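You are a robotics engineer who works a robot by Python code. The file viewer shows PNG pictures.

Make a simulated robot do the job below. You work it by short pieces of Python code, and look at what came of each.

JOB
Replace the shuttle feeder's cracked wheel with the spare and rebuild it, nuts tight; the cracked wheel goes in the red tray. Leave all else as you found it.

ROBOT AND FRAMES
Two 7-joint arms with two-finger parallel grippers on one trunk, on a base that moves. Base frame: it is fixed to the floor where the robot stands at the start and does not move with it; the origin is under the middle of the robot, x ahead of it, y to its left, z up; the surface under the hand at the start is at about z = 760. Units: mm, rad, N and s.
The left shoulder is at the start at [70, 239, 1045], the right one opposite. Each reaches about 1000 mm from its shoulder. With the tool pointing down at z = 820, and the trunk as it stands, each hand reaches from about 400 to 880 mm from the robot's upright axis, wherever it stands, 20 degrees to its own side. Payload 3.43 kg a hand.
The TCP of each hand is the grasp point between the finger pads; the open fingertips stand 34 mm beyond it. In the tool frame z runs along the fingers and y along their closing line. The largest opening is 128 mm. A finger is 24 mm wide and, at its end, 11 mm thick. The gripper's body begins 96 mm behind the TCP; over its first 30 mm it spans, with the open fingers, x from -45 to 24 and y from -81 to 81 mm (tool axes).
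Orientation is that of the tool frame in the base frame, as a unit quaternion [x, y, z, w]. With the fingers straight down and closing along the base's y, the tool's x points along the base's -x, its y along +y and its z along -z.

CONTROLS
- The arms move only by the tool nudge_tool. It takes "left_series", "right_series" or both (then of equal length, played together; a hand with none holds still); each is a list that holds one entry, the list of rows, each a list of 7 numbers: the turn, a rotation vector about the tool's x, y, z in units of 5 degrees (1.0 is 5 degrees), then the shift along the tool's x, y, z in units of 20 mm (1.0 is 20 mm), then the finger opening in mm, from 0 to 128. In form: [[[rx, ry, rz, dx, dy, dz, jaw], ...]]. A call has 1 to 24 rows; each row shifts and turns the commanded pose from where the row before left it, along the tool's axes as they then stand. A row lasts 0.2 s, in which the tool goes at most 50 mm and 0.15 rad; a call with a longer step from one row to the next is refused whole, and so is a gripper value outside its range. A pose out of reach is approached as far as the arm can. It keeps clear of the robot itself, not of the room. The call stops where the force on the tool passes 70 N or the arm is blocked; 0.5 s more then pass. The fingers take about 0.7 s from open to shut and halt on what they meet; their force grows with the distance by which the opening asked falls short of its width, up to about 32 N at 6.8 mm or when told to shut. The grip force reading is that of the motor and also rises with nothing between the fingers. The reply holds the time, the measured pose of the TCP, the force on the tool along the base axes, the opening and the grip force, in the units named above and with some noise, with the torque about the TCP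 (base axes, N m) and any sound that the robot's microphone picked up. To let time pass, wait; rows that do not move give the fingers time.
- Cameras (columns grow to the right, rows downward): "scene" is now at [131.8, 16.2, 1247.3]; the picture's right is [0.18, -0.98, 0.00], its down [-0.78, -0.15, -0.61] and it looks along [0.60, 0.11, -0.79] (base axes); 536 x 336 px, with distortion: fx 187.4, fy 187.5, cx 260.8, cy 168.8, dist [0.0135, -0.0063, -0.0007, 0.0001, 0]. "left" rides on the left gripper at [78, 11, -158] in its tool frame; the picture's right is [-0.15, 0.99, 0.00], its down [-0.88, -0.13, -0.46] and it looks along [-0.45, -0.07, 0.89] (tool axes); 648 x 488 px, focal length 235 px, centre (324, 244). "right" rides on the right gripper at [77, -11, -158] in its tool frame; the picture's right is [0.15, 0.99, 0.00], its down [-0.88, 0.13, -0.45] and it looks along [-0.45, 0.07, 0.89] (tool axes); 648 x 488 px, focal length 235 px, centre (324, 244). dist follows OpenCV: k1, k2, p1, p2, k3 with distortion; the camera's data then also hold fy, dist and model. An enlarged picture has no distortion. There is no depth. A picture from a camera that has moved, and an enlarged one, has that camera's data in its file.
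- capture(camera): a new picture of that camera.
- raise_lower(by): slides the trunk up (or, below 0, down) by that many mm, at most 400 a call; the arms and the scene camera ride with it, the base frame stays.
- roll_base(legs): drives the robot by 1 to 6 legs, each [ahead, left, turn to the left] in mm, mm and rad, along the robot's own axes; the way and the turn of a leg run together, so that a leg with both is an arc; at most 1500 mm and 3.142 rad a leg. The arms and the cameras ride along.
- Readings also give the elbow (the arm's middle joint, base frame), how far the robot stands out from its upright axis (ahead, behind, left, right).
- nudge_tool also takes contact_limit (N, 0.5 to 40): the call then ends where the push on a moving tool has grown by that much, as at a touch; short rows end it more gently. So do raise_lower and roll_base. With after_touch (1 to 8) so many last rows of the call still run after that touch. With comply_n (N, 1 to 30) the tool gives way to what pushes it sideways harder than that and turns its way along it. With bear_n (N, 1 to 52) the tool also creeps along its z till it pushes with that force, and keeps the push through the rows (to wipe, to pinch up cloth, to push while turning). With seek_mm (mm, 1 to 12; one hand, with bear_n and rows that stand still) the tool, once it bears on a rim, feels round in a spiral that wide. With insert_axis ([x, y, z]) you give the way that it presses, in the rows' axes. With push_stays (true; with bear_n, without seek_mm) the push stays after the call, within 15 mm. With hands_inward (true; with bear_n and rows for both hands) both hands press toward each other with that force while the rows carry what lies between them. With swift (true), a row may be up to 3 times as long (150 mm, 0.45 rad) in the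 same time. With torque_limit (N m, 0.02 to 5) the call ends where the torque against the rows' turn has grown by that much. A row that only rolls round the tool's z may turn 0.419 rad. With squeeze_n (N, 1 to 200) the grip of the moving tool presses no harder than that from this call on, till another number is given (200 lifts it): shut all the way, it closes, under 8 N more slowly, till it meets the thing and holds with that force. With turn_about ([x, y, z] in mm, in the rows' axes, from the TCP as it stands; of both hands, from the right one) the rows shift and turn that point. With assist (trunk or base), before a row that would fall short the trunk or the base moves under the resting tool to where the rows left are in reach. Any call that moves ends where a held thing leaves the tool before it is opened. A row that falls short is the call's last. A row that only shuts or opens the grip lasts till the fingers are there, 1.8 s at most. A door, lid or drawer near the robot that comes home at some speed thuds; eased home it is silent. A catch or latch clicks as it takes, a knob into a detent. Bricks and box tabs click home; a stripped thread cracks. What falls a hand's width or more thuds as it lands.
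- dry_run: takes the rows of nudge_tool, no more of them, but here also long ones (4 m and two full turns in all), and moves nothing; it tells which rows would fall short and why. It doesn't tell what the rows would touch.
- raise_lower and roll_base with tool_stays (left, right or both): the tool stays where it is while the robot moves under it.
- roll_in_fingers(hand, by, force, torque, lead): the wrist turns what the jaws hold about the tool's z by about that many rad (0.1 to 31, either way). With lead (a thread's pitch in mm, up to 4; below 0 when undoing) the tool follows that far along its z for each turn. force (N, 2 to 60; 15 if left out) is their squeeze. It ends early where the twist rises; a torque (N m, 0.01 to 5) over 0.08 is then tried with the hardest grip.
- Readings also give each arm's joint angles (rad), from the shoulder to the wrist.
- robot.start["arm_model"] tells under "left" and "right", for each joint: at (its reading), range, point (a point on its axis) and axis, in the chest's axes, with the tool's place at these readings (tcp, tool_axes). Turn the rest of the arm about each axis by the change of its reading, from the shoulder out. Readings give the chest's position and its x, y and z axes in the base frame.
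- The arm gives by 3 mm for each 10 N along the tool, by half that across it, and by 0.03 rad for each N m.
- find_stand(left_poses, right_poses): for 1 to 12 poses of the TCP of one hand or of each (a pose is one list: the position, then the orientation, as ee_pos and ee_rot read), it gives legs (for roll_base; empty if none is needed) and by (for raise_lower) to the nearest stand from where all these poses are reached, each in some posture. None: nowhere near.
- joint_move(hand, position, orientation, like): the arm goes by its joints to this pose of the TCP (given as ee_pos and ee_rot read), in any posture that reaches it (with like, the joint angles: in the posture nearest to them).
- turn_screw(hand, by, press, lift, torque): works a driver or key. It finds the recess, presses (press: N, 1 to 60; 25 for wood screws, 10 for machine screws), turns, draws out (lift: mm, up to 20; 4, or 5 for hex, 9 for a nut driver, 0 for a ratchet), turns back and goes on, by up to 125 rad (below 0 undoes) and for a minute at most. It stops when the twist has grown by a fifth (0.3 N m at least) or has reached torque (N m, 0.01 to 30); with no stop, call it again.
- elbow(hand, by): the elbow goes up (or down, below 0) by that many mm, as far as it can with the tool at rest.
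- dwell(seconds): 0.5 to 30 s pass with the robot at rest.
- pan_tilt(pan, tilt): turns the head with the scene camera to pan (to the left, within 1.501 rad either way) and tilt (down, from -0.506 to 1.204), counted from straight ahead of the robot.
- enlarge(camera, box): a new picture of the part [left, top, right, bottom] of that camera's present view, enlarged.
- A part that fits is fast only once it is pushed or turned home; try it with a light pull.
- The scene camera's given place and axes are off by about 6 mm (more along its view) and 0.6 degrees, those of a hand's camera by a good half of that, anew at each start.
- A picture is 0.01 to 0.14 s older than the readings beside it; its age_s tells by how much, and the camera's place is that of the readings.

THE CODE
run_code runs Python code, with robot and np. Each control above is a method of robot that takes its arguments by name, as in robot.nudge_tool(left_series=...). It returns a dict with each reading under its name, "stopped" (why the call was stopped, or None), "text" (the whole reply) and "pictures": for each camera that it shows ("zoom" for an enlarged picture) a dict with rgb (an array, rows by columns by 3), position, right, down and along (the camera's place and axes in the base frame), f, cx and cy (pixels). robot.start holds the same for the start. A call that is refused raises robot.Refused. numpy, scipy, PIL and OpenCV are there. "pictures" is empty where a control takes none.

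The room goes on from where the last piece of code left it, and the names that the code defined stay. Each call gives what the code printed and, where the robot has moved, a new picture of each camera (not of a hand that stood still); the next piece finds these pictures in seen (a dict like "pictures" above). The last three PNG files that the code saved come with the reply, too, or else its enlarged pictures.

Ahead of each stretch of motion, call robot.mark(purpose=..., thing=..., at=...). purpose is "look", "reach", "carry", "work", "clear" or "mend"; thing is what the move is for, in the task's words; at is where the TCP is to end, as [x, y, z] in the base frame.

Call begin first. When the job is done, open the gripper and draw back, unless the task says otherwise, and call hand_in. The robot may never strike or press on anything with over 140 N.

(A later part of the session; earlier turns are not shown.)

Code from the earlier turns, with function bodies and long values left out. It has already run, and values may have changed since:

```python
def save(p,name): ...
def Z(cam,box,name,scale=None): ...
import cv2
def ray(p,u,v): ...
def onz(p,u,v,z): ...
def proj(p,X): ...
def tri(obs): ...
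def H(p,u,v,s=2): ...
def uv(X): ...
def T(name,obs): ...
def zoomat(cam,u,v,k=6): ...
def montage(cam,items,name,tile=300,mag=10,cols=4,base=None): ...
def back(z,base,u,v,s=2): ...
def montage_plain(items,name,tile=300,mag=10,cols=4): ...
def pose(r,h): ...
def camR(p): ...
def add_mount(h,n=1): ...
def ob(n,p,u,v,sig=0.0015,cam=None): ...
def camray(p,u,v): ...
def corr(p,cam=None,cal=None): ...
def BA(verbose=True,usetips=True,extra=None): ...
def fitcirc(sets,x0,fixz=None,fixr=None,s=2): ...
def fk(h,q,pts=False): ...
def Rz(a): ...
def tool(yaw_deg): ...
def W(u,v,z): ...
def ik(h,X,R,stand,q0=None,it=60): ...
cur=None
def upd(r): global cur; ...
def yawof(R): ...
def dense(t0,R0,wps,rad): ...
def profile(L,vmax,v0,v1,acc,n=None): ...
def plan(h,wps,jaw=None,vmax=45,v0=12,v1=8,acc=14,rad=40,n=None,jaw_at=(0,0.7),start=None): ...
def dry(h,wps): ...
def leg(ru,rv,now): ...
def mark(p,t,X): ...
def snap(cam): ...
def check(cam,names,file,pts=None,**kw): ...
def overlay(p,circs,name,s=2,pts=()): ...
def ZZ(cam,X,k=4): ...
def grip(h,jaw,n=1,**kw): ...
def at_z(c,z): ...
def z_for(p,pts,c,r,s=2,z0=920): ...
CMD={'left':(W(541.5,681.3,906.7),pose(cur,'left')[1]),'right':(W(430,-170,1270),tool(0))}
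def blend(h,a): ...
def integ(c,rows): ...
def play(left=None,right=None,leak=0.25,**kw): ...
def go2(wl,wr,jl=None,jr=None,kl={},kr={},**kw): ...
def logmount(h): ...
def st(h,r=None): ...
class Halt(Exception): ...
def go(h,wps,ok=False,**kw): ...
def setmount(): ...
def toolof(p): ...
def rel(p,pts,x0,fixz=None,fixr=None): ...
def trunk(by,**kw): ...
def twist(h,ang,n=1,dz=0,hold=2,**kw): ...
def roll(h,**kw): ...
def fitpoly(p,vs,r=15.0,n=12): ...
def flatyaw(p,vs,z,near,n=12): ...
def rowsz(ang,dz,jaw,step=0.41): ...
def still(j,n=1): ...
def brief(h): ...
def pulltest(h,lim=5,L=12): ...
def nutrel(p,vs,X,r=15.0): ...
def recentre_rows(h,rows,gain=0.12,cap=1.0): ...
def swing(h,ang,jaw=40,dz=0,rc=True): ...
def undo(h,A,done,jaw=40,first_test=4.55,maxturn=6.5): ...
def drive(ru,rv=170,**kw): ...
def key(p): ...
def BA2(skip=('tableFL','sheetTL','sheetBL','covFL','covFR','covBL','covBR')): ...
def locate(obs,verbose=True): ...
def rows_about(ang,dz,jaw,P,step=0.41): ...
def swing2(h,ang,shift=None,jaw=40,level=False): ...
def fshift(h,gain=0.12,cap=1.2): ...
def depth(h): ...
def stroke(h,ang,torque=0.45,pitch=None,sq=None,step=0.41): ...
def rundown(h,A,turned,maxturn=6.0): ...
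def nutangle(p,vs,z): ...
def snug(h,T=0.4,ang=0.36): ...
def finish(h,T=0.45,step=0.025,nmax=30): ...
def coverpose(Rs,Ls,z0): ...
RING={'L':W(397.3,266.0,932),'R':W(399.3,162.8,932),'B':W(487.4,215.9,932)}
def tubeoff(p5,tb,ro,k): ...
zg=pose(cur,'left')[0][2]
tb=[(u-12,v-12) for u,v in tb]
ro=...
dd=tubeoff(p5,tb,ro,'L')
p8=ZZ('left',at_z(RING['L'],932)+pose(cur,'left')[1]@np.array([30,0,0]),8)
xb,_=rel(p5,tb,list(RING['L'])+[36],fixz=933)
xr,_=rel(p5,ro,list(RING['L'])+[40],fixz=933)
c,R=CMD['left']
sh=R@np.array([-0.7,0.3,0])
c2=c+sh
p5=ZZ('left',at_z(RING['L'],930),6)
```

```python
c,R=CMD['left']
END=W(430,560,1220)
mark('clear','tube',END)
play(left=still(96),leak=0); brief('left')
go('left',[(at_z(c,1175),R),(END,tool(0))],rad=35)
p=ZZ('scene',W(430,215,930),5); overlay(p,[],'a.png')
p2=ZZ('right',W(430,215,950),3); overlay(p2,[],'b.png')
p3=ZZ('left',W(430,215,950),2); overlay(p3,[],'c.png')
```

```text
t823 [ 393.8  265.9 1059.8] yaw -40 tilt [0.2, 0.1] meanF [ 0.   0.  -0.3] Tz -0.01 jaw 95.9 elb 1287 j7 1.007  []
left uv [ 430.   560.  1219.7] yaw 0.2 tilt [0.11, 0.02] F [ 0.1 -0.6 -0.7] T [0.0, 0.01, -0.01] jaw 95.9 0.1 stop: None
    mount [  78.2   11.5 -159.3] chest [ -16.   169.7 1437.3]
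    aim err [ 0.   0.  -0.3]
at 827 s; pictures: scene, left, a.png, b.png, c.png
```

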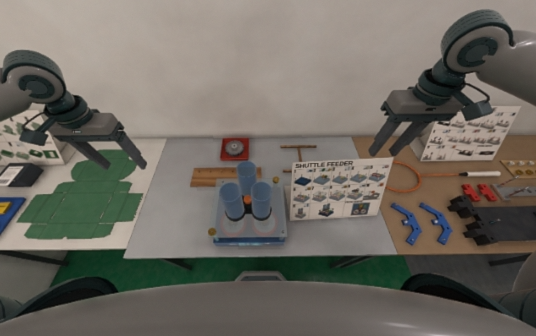

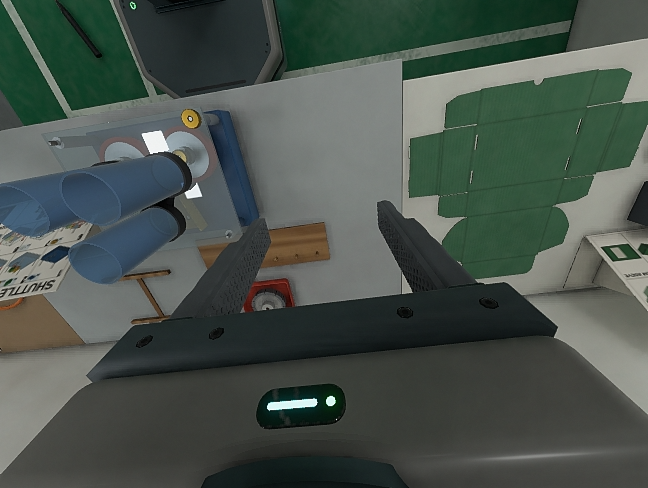

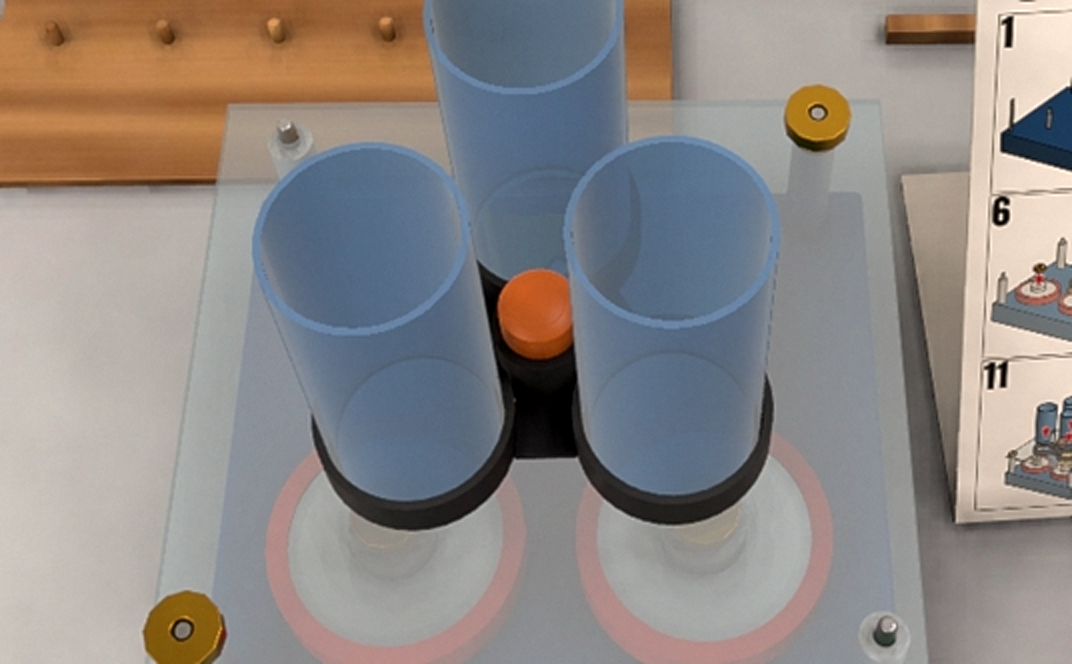

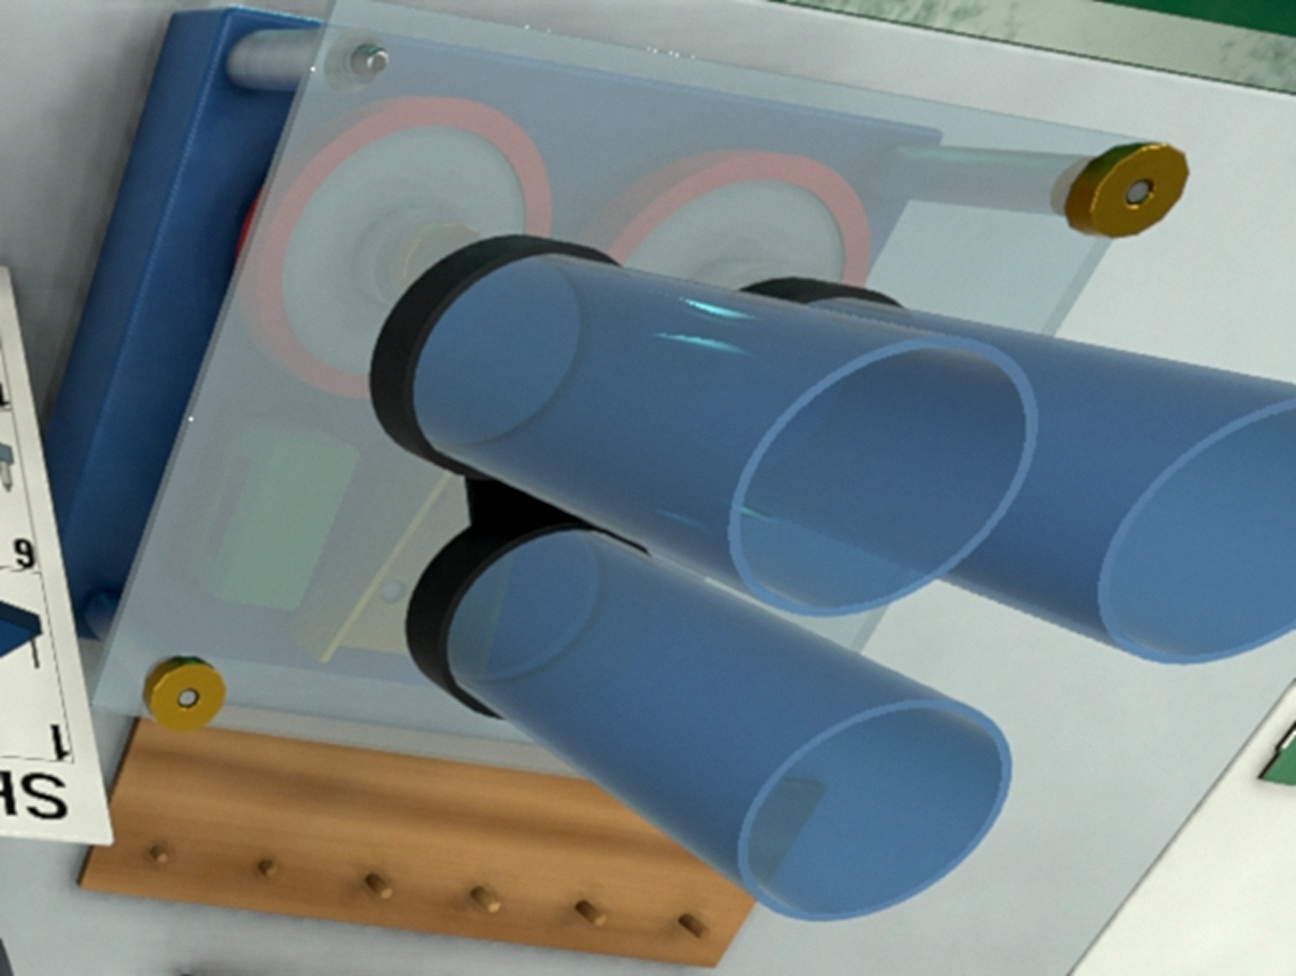

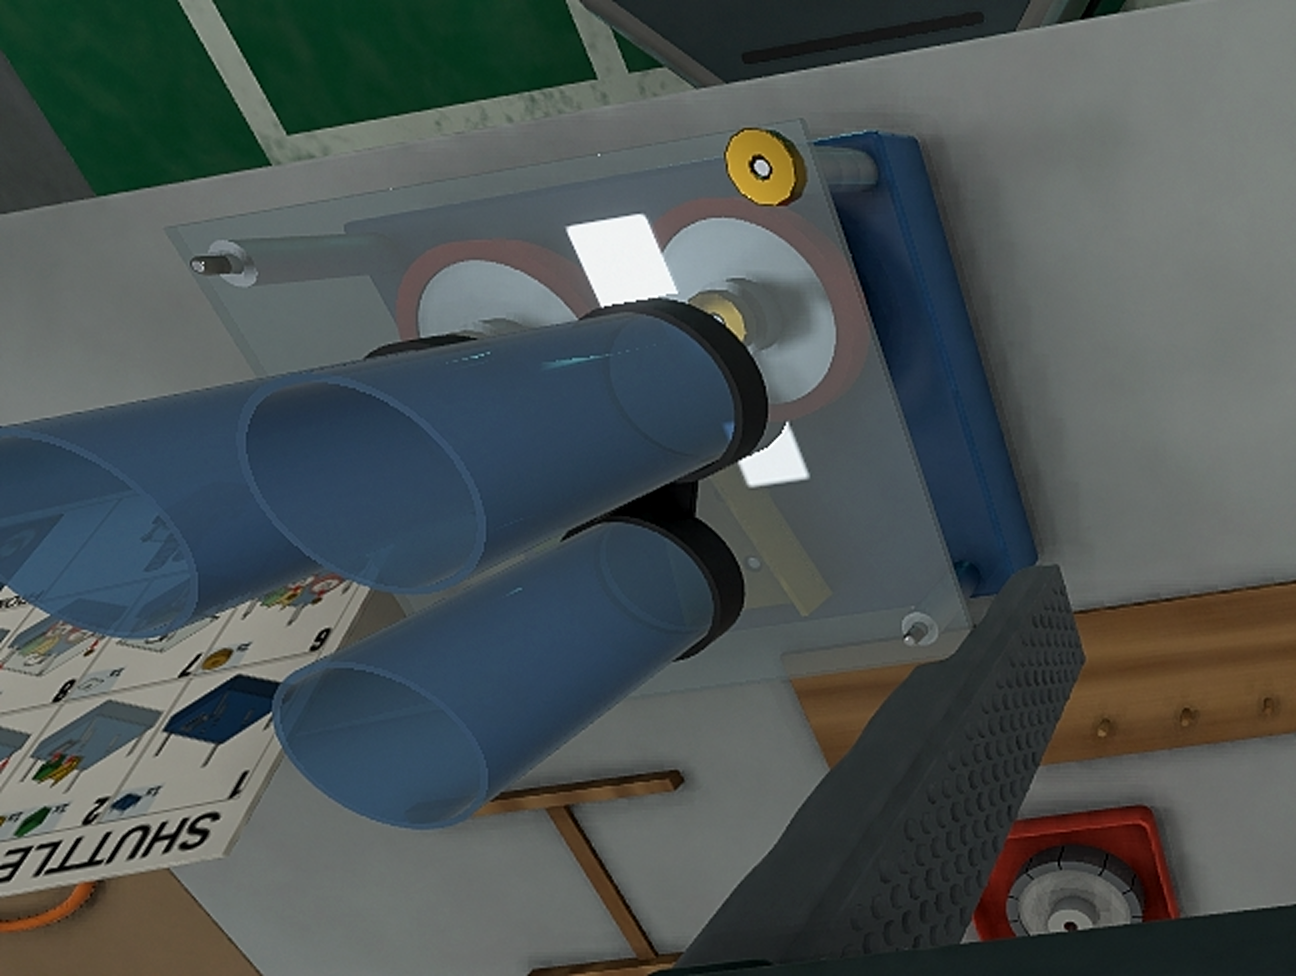

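```python
from PIL import Image
s0=robot.start['pictures']['scene']['rgb']; s1=robot.capture(camera='scene')['pictures']['scene']['rgb']
Image.fromarray(np.vstack([cv2.resize(s0,None,fx=2,fy=2,interpolation=cv2.INTER_CUBIC),cv2.resize(s1,None,fx=2,fy=2,interpolation=cv2.INTER_CUBIC)])).save('a.png')
z=robot.enlarge(camera='scene',box=[286,154,398,224])['pictures']['zoom']['rgb']; Image.fromarray(cv2.resize(z,None,fx=2.2,fy=2.2,interpolation=cv2.INTER_CUBIC)).save('b.png')
z=robot.enlarge(camera='scene',box=[190,122,280,178])['pictures']['zoom']['rgb']; Image.fromarray(cv2.resize(z,None,fx=2,fy=2,interpolation=cv2.INTER_CUBIC)).save('c.png')
```

```text
at 827 s; pictures: a.png, b.png, c.png
```

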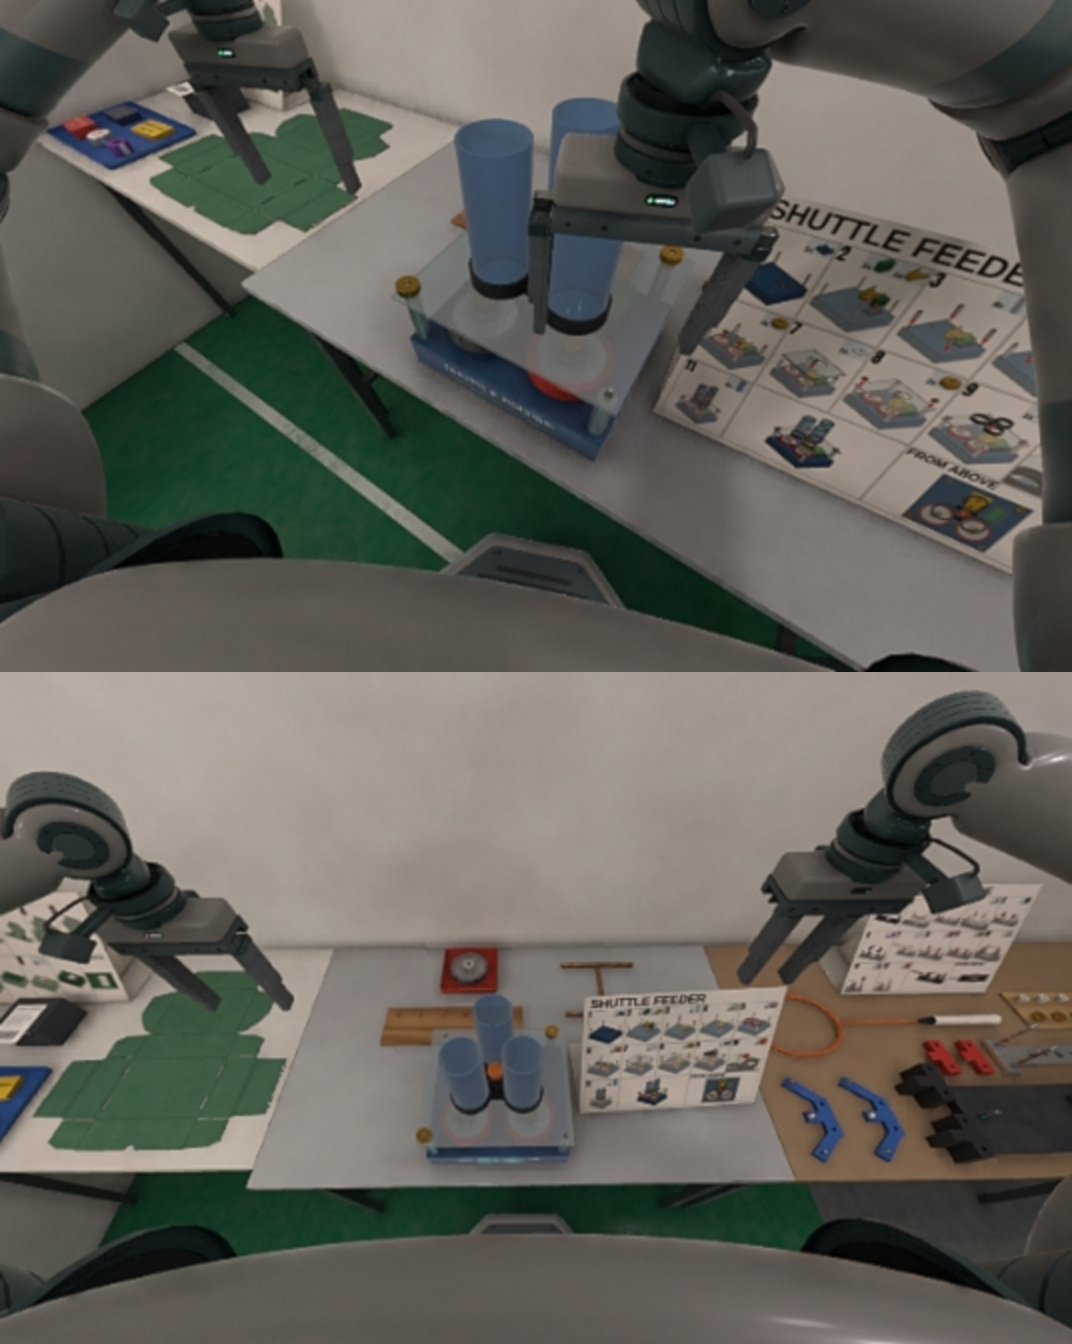

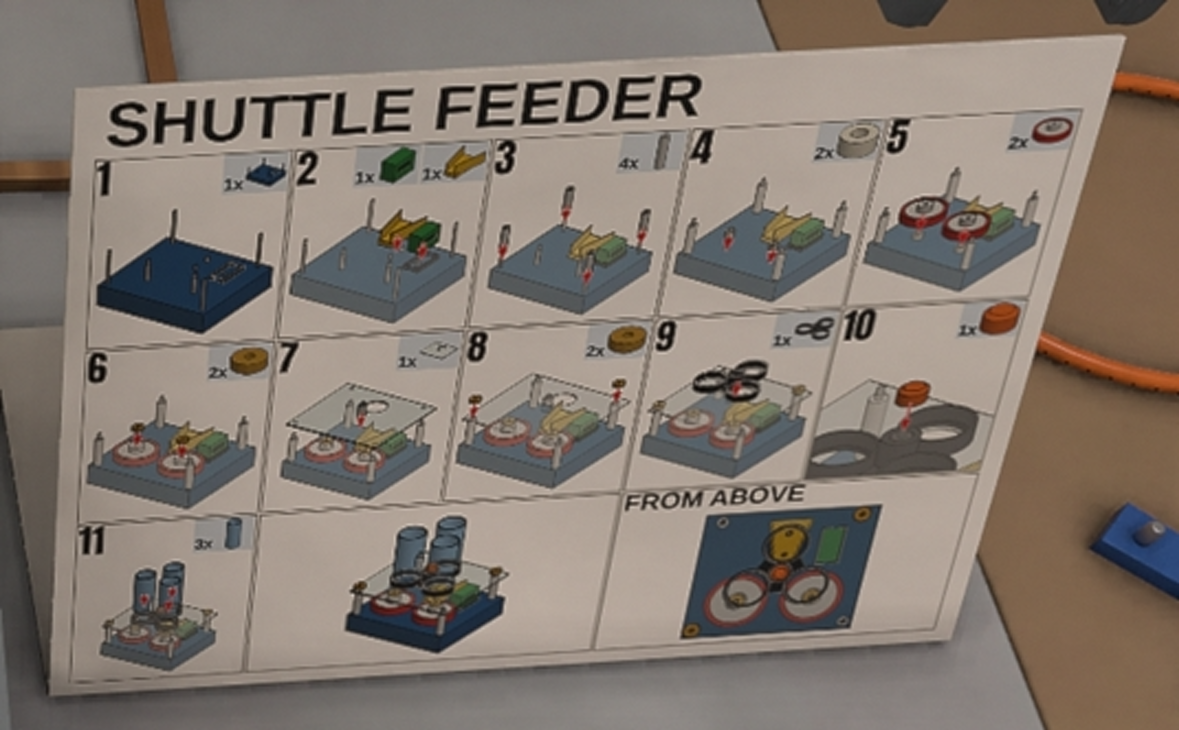

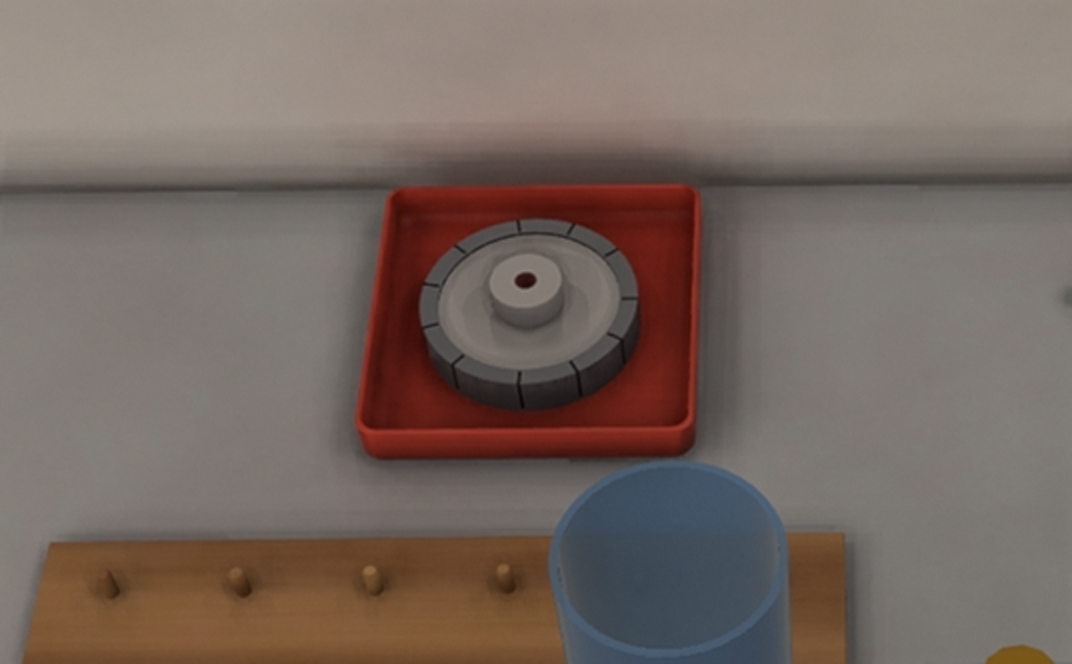

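Request:
hand_in()

```text
Handed in.
```

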